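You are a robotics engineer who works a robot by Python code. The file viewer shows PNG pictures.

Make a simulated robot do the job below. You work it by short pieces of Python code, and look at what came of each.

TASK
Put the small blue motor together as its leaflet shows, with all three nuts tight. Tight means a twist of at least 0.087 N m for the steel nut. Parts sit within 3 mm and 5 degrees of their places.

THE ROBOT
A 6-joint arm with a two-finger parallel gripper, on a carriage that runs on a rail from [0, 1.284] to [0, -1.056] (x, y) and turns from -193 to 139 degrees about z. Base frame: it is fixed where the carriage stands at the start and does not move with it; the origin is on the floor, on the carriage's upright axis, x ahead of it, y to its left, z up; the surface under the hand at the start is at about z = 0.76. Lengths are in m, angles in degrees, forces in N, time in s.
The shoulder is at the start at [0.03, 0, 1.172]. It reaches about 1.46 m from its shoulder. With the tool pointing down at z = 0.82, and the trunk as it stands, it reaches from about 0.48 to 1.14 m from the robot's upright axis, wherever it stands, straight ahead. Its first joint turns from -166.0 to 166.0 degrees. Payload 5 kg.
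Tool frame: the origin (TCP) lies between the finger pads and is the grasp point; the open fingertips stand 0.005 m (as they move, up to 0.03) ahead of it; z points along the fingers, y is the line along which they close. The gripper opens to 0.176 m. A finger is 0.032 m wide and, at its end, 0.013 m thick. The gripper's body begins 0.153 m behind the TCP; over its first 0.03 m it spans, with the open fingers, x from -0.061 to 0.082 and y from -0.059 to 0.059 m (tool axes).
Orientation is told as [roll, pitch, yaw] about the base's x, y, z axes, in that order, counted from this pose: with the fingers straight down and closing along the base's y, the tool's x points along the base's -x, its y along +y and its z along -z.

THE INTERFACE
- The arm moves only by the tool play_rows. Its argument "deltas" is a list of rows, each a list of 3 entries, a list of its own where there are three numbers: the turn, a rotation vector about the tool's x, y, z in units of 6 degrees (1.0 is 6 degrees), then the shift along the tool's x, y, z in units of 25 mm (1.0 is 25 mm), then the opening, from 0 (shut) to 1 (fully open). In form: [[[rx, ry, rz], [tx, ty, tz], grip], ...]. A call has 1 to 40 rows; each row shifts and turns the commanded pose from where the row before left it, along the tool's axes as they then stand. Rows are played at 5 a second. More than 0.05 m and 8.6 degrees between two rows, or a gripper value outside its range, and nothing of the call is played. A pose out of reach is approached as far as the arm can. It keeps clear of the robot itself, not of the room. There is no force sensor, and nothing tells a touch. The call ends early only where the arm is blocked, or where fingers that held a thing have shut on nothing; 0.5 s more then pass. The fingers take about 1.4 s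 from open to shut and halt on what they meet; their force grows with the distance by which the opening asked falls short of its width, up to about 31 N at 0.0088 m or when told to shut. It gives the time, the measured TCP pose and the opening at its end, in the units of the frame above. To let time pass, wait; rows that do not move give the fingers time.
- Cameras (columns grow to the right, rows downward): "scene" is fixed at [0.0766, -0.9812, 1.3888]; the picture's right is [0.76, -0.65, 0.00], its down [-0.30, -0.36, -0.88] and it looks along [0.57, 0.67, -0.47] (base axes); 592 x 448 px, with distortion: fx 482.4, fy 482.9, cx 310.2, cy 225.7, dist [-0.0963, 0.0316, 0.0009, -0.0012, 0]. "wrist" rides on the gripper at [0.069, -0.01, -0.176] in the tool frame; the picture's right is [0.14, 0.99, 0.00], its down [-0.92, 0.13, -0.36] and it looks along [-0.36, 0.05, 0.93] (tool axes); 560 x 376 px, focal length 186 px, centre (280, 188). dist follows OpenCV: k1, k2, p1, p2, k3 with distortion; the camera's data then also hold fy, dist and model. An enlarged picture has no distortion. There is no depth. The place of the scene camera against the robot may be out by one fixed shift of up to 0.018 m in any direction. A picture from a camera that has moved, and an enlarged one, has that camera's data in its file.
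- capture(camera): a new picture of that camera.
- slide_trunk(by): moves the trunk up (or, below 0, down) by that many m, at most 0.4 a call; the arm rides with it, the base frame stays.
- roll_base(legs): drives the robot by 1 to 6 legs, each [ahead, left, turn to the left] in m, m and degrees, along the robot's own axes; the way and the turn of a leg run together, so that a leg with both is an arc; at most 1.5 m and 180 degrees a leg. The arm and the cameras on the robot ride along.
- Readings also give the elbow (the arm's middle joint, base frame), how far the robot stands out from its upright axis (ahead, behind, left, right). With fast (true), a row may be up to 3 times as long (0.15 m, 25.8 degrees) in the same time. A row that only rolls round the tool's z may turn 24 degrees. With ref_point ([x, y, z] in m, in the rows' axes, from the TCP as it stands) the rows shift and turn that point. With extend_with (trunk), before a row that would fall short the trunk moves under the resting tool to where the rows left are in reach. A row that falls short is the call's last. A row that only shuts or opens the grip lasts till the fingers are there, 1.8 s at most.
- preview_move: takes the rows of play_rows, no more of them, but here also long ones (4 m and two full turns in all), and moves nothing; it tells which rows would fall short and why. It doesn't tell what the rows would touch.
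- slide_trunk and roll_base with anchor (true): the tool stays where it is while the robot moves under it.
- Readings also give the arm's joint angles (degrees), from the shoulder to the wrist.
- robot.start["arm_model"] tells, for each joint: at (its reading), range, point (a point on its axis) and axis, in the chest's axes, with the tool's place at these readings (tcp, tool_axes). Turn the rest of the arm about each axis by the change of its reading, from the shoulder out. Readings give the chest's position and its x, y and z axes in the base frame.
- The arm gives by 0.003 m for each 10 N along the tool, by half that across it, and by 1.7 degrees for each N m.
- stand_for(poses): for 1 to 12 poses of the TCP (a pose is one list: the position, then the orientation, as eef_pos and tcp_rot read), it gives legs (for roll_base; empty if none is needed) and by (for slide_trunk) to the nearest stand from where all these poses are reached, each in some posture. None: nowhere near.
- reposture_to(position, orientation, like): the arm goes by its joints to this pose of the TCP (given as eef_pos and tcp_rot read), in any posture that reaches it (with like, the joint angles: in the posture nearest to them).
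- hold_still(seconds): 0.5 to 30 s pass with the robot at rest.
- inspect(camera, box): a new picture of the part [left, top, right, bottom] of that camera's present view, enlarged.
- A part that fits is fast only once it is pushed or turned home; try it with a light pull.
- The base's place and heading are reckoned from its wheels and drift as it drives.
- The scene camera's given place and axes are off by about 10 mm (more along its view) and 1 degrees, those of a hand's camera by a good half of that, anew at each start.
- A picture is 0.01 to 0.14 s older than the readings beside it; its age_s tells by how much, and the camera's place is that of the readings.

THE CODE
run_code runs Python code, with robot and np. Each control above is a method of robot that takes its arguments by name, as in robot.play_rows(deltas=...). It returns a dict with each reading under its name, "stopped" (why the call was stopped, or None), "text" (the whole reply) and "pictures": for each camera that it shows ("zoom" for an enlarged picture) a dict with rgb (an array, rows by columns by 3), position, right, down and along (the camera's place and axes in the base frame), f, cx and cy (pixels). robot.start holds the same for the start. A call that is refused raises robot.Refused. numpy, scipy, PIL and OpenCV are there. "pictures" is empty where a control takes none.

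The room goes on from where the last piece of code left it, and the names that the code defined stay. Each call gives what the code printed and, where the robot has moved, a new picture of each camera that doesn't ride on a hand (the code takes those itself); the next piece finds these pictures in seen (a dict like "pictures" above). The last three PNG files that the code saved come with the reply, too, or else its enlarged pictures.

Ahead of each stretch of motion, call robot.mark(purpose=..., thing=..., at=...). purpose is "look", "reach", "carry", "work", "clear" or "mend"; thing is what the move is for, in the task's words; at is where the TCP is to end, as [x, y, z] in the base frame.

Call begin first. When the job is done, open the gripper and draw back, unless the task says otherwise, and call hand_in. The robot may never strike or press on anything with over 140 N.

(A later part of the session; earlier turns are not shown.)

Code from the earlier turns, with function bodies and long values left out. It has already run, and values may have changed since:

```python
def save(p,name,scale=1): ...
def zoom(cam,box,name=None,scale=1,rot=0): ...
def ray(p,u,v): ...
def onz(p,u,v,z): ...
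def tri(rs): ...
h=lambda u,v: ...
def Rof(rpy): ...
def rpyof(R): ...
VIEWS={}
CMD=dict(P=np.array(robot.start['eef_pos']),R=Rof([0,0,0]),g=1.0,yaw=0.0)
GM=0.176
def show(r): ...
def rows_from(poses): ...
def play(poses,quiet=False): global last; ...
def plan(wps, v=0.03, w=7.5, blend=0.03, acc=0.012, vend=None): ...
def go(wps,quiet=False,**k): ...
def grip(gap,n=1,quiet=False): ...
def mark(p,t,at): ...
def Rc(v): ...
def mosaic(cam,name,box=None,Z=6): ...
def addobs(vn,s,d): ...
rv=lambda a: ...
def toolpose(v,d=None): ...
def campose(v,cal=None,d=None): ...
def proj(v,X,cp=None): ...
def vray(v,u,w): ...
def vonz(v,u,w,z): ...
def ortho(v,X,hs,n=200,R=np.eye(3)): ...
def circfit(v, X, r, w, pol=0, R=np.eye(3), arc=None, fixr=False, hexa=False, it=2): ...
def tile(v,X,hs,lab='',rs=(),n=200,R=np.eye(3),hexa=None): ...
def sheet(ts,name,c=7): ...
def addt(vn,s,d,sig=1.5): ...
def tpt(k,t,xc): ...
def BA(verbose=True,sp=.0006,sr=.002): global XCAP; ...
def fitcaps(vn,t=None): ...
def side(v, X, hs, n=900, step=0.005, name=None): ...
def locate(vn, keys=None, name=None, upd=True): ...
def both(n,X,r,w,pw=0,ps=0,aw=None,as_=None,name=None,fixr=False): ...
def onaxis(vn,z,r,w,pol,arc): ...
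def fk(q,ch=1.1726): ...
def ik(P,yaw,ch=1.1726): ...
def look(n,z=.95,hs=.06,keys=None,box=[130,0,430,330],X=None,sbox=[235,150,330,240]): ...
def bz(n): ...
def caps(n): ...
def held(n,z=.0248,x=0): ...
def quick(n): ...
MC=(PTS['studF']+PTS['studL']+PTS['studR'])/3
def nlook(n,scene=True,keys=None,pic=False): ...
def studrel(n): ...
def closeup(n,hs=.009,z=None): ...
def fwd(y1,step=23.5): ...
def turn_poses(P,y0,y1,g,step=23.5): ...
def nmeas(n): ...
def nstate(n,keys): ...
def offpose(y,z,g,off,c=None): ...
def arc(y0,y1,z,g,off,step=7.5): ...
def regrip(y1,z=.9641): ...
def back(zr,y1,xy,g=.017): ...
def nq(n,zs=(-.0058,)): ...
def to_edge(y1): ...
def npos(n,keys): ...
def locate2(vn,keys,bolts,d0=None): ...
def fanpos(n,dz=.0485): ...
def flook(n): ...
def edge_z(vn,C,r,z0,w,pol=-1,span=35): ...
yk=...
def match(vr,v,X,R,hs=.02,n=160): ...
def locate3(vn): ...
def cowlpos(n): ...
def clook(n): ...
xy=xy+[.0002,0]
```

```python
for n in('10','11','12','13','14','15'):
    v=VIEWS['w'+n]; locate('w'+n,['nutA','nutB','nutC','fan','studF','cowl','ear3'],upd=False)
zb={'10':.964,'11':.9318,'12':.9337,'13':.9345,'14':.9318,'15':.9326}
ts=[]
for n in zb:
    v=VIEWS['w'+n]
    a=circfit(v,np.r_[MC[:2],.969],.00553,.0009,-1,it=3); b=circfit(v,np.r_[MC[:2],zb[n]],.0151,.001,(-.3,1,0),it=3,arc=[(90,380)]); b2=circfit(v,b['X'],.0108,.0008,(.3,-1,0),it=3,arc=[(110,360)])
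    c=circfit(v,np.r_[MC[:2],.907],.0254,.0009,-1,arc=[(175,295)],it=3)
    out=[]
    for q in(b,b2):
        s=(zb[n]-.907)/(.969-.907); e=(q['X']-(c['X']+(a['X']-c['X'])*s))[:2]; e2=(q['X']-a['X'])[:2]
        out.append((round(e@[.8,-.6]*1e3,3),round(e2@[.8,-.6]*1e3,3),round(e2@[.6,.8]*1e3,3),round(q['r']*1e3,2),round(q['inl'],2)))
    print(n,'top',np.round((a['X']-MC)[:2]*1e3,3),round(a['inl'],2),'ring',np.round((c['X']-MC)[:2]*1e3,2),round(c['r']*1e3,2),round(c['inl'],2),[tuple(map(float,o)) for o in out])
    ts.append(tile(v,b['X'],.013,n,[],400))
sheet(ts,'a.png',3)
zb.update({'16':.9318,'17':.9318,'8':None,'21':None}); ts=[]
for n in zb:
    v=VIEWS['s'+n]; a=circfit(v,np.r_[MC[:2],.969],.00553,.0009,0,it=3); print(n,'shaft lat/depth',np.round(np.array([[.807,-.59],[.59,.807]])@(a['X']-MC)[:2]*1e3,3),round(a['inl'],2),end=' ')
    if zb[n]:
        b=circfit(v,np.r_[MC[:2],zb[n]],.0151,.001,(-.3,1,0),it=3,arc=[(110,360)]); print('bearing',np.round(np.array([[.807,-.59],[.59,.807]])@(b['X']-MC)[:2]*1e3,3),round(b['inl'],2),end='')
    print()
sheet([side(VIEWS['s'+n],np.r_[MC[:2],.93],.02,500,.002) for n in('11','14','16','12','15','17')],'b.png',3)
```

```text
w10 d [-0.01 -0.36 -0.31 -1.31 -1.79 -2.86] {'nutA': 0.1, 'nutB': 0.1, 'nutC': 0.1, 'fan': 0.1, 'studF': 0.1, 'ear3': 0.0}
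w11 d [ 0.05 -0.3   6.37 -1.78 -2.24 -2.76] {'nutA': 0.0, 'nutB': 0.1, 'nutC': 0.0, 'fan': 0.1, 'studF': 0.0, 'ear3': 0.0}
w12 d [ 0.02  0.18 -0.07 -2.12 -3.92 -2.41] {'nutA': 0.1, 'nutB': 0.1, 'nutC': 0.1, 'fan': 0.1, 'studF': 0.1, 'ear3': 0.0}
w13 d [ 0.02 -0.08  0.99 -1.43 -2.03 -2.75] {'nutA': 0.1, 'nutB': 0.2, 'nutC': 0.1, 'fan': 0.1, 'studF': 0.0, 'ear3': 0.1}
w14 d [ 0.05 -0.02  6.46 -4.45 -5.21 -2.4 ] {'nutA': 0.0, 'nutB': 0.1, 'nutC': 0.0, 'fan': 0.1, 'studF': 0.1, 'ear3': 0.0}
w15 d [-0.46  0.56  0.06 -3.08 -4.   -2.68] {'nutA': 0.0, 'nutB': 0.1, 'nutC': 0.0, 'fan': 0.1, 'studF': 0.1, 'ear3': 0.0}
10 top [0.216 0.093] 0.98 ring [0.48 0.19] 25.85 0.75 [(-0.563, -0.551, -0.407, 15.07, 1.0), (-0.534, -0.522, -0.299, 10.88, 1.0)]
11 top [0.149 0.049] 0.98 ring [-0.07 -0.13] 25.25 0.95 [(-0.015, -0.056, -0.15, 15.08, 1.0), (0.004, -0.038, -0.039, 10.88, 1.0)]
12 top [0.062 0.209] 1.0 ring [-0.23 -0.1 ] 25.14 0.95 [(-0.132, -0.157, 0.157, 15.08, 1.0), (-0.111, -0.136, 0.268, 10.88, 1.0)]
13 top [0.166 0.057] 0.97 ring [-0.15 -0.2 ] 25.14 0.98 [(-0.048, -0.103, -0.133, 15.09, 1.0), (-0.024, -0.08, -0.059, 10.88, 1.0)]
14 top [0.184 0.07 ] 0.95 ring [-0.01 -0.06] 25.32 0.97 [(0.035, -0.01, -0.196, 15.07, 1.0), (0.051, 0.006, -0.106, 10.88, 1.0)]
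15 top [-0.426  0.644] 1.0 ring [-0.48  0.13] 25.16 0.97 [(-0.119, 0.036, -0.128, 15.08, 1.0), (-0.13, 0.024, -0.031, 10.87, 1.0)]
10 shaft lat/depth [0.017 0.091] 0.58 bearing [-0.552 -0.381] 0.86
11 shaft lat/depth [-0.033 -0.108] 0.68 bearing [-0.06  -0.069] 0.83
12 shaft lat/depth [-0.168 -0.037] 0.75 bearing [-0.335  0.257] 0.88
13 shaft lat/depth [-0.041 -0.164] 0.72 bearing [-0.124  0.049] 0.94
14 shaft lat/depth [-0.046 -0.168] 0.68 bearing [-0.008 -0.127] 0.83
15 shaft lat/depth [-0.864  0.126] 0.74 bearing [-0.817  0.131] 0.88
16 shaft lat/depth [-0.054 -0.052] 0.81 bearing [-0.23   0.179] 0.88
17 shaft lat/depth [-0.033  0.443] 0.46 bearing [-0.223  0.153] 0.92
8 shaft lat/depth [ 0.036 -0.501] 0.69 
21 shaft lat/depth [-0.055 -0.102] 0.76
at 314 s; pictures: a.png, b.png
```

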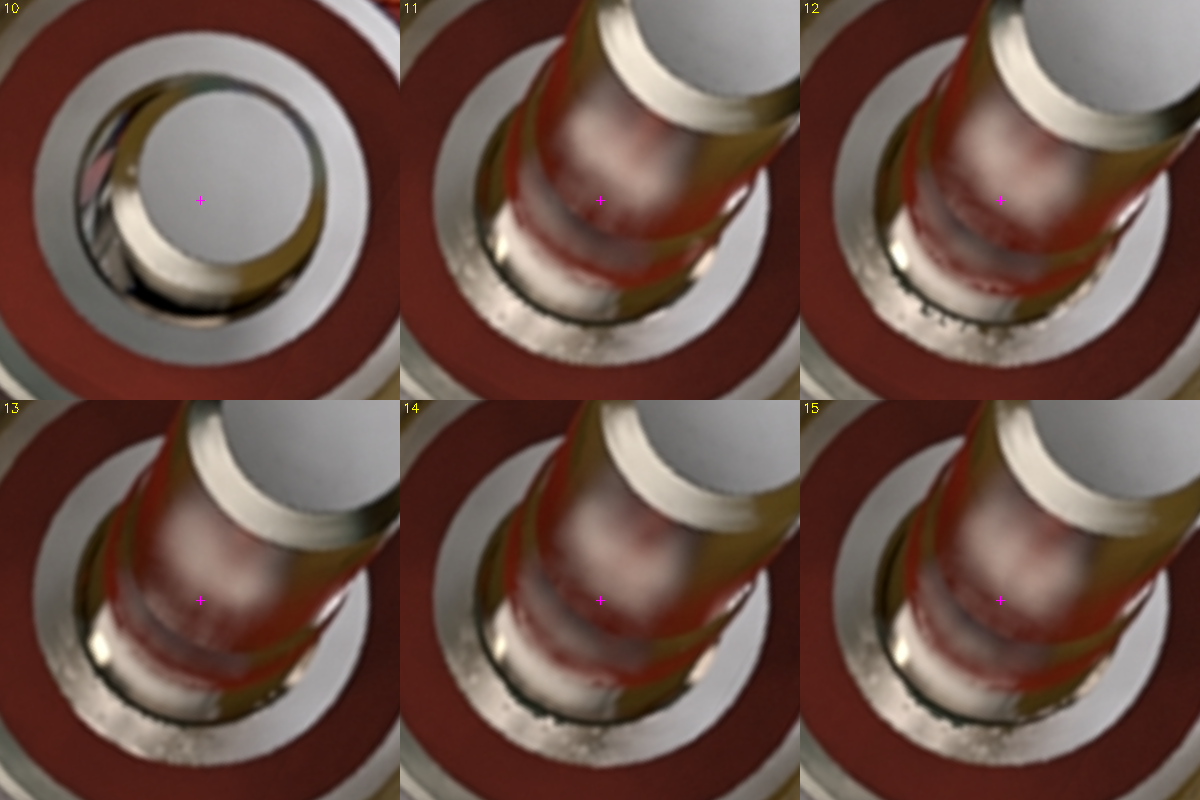

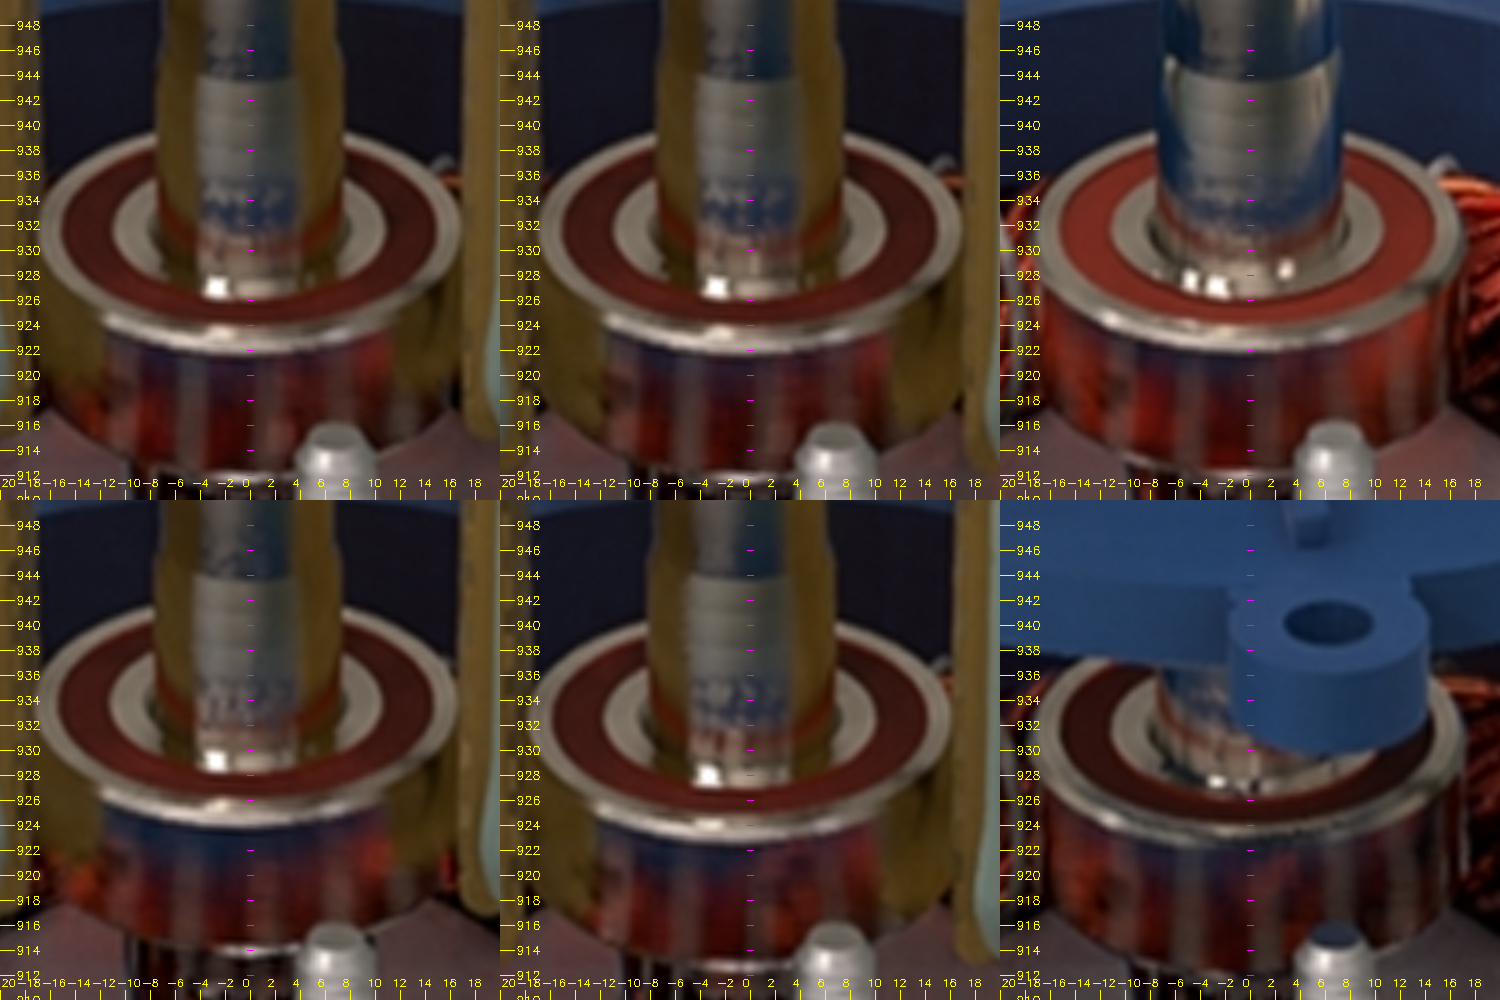

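```python
r=go([(np.r_[xy,.9778],yk,.12)],v=.001,acc=.0006)
Y=clook('78')
```

```text
t 314.4 pos [0.5891, -0.2661, 0.9719] rot [0.1, -0.1, -151.4] gap 0.1376 q [25.3, 21.3, 0.0, 117.9, -0.2, 40.8, 126.2] stopped None | err mm [-1.3  0.7 -5.9]
w78 d [-0.58  1.84 -4.98 -2.36  1.3   5.69] [ 0.   0.1  0.1 -0.  -0.1 -0.1 -0.1  0.   0.1  0. ] sd [0.39 0.46 0.32 1.72 2.03 0.47]
[ 0.5896 -0.2649  0.9901] off axis mm [-0.11 -0.18] miss 0.23 r 53.73 53.82 inl 0.9 0.83
[ 0.5896 -0.2649  0.9901] off axis mm [-0.12 -0.18] miss 0.24 r 53.89 53.89 inl 0.9 0.75
in tool [ -0.2141  -0.1638 -17.3262] bottom edge z 0.9108124080303517
at 314 s; pictures: scene, b.png, c.png
```

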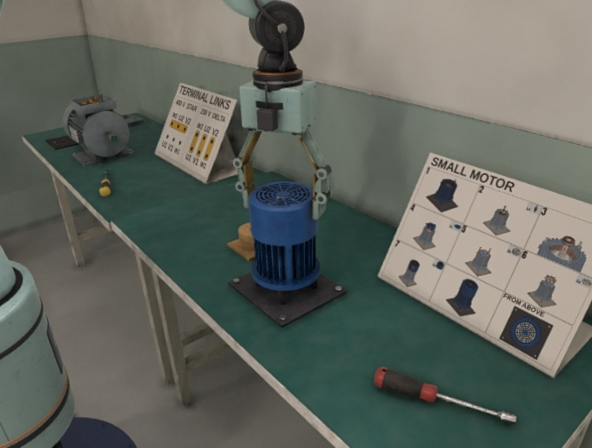

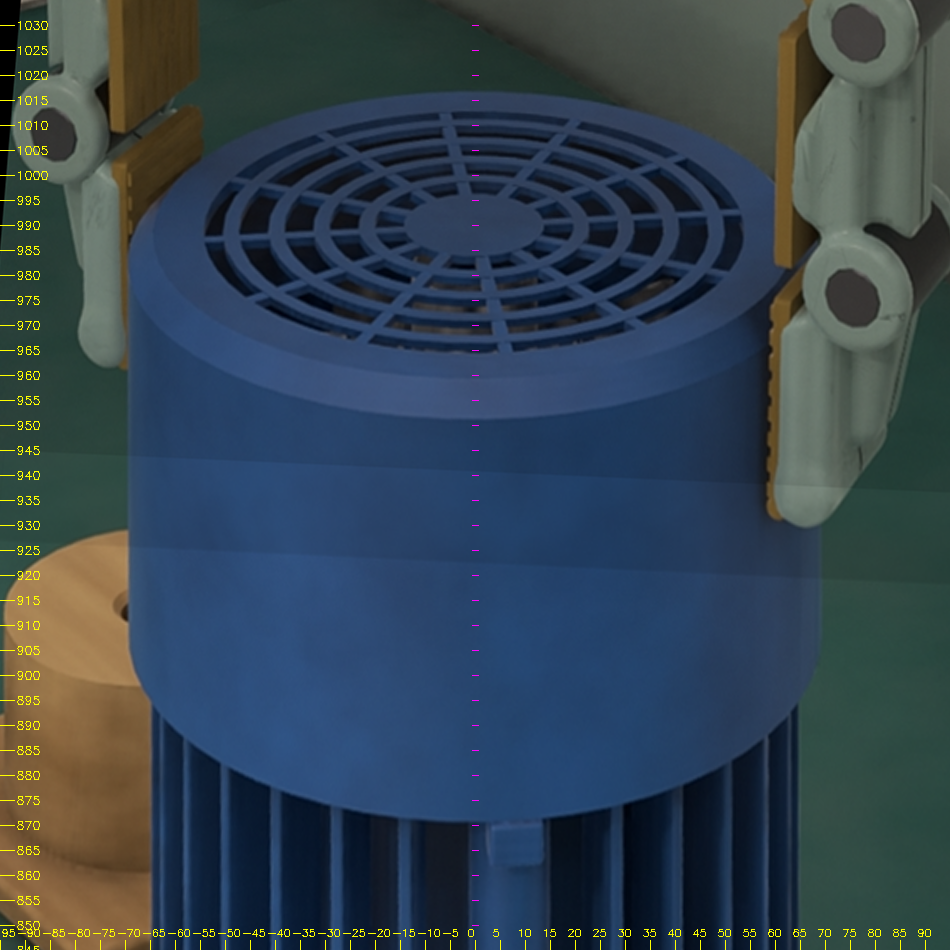

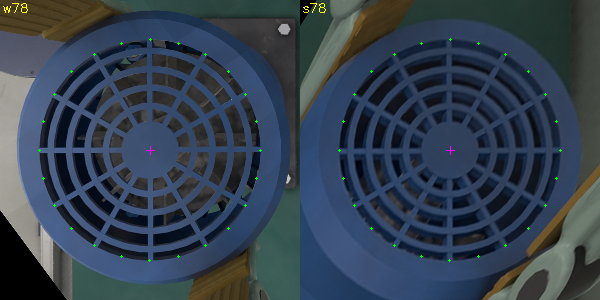

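```python
mark('clear','fan cowl',np.r_[xy,1.13])
r=play([(np.r_[xy,.976],CMD['R'],.12/GM),(np.r_[xy,.9742],CMD['R'],.12/GM),(np.r_[xy,.9742],CMD['R'],.165/GM)])
r=go([(np.r_[xy,1.13],yk,.176)],acc=.008)
v=mosaic('wrist','w79',[100,30,500,320]); save(v,'a.png',.5); locate3('w79')
s=mosaic('scene','s79',[225,165,350,330]); save(s,'b.png',1)
Y,t1=both('79',Y,.054,.001,0,1); print(edge_z('s79',Y,.069,Y[2]-.08,.004,1))
sheet([np.clip(tile(v,Y,.09,'',[],700)*1.5,0,255).astype(np.uint8)],'c.png',1)
```

```text
t 315.5 pos [0.5892, -0.2662, 0.972] rot [0.1, -0.1, -151.4] gap 0.1653 q [25.3, 21.3, 0.0, 117.9, -0.2, 40.8, 126.2] stopped None | err mm [-1.2  0.6 -2.2]
t 317.7 pos [0.5891, -0.2663, 1.1267] rot [-0.1, 0.0, -151.4] gap 0.1734 q [25.5, 13.4, 0.0, 107.6, 0.1, 59.1, 125.8] stopped None | err mm [-1.3  0.5 -3.3]
w79 d [-0.74  1.58 -1.54  1.11  0.03  5.84] [ 0.1 -0.  -0.   0.1 -0.  -0.1 -0.  -0.1 -0.   0.1] sd [0.84 0.96 0.44 2.45 2.45 0.6 ]
[ 0.5895 -0.2648  0.99  ] off axis mm [-0.18 -0.09] miss 0.03 r 53.8 53.93 inl 0.93 0.72
0.9109043260042144
at 318 s; pictures: scene, a.png, b.png, c.png
```

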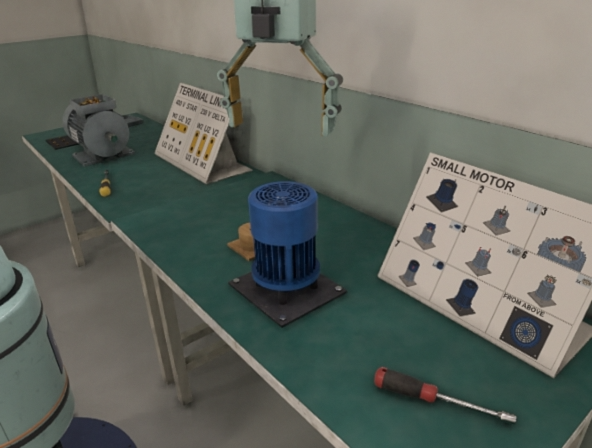

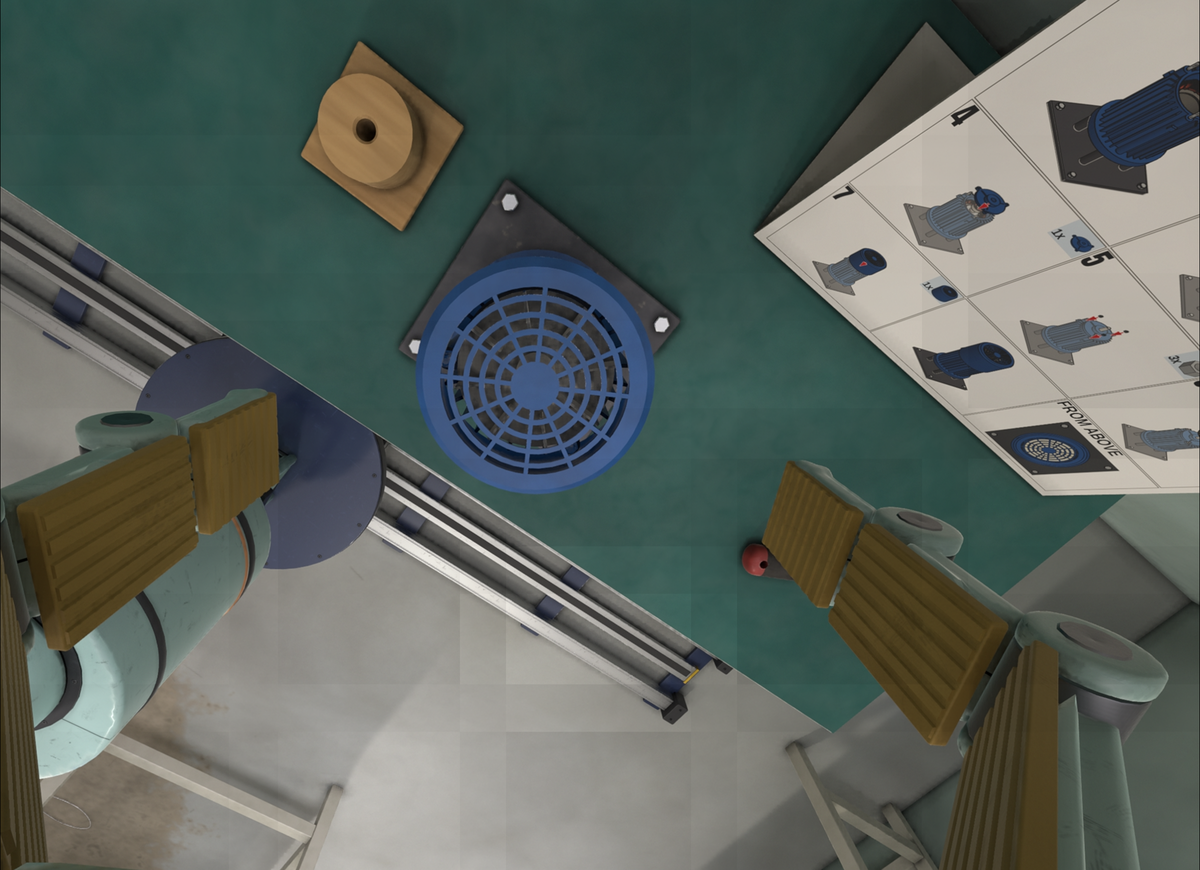

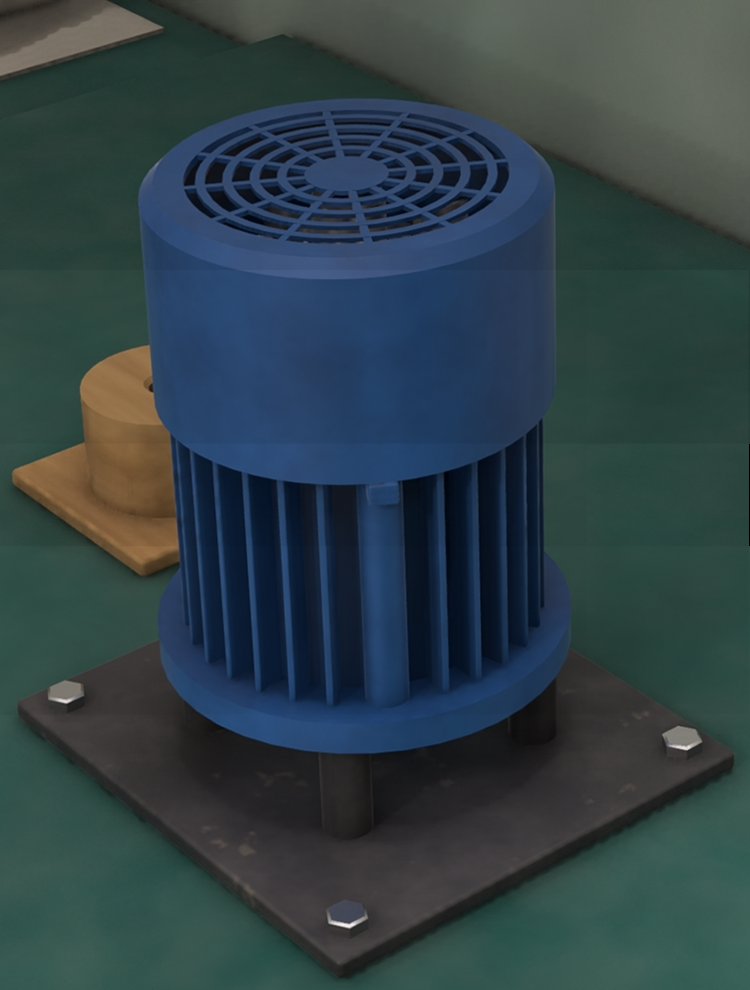

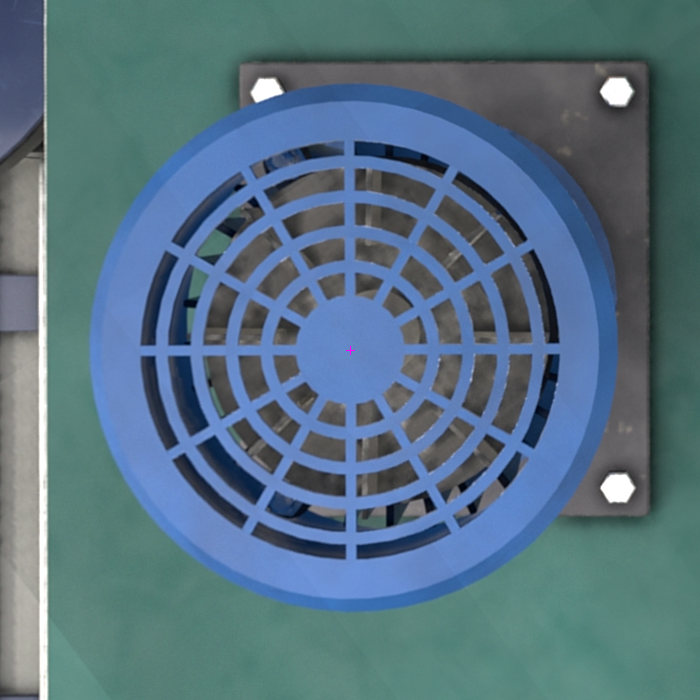

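Request:
hand_in()

```text
Handed in.
```

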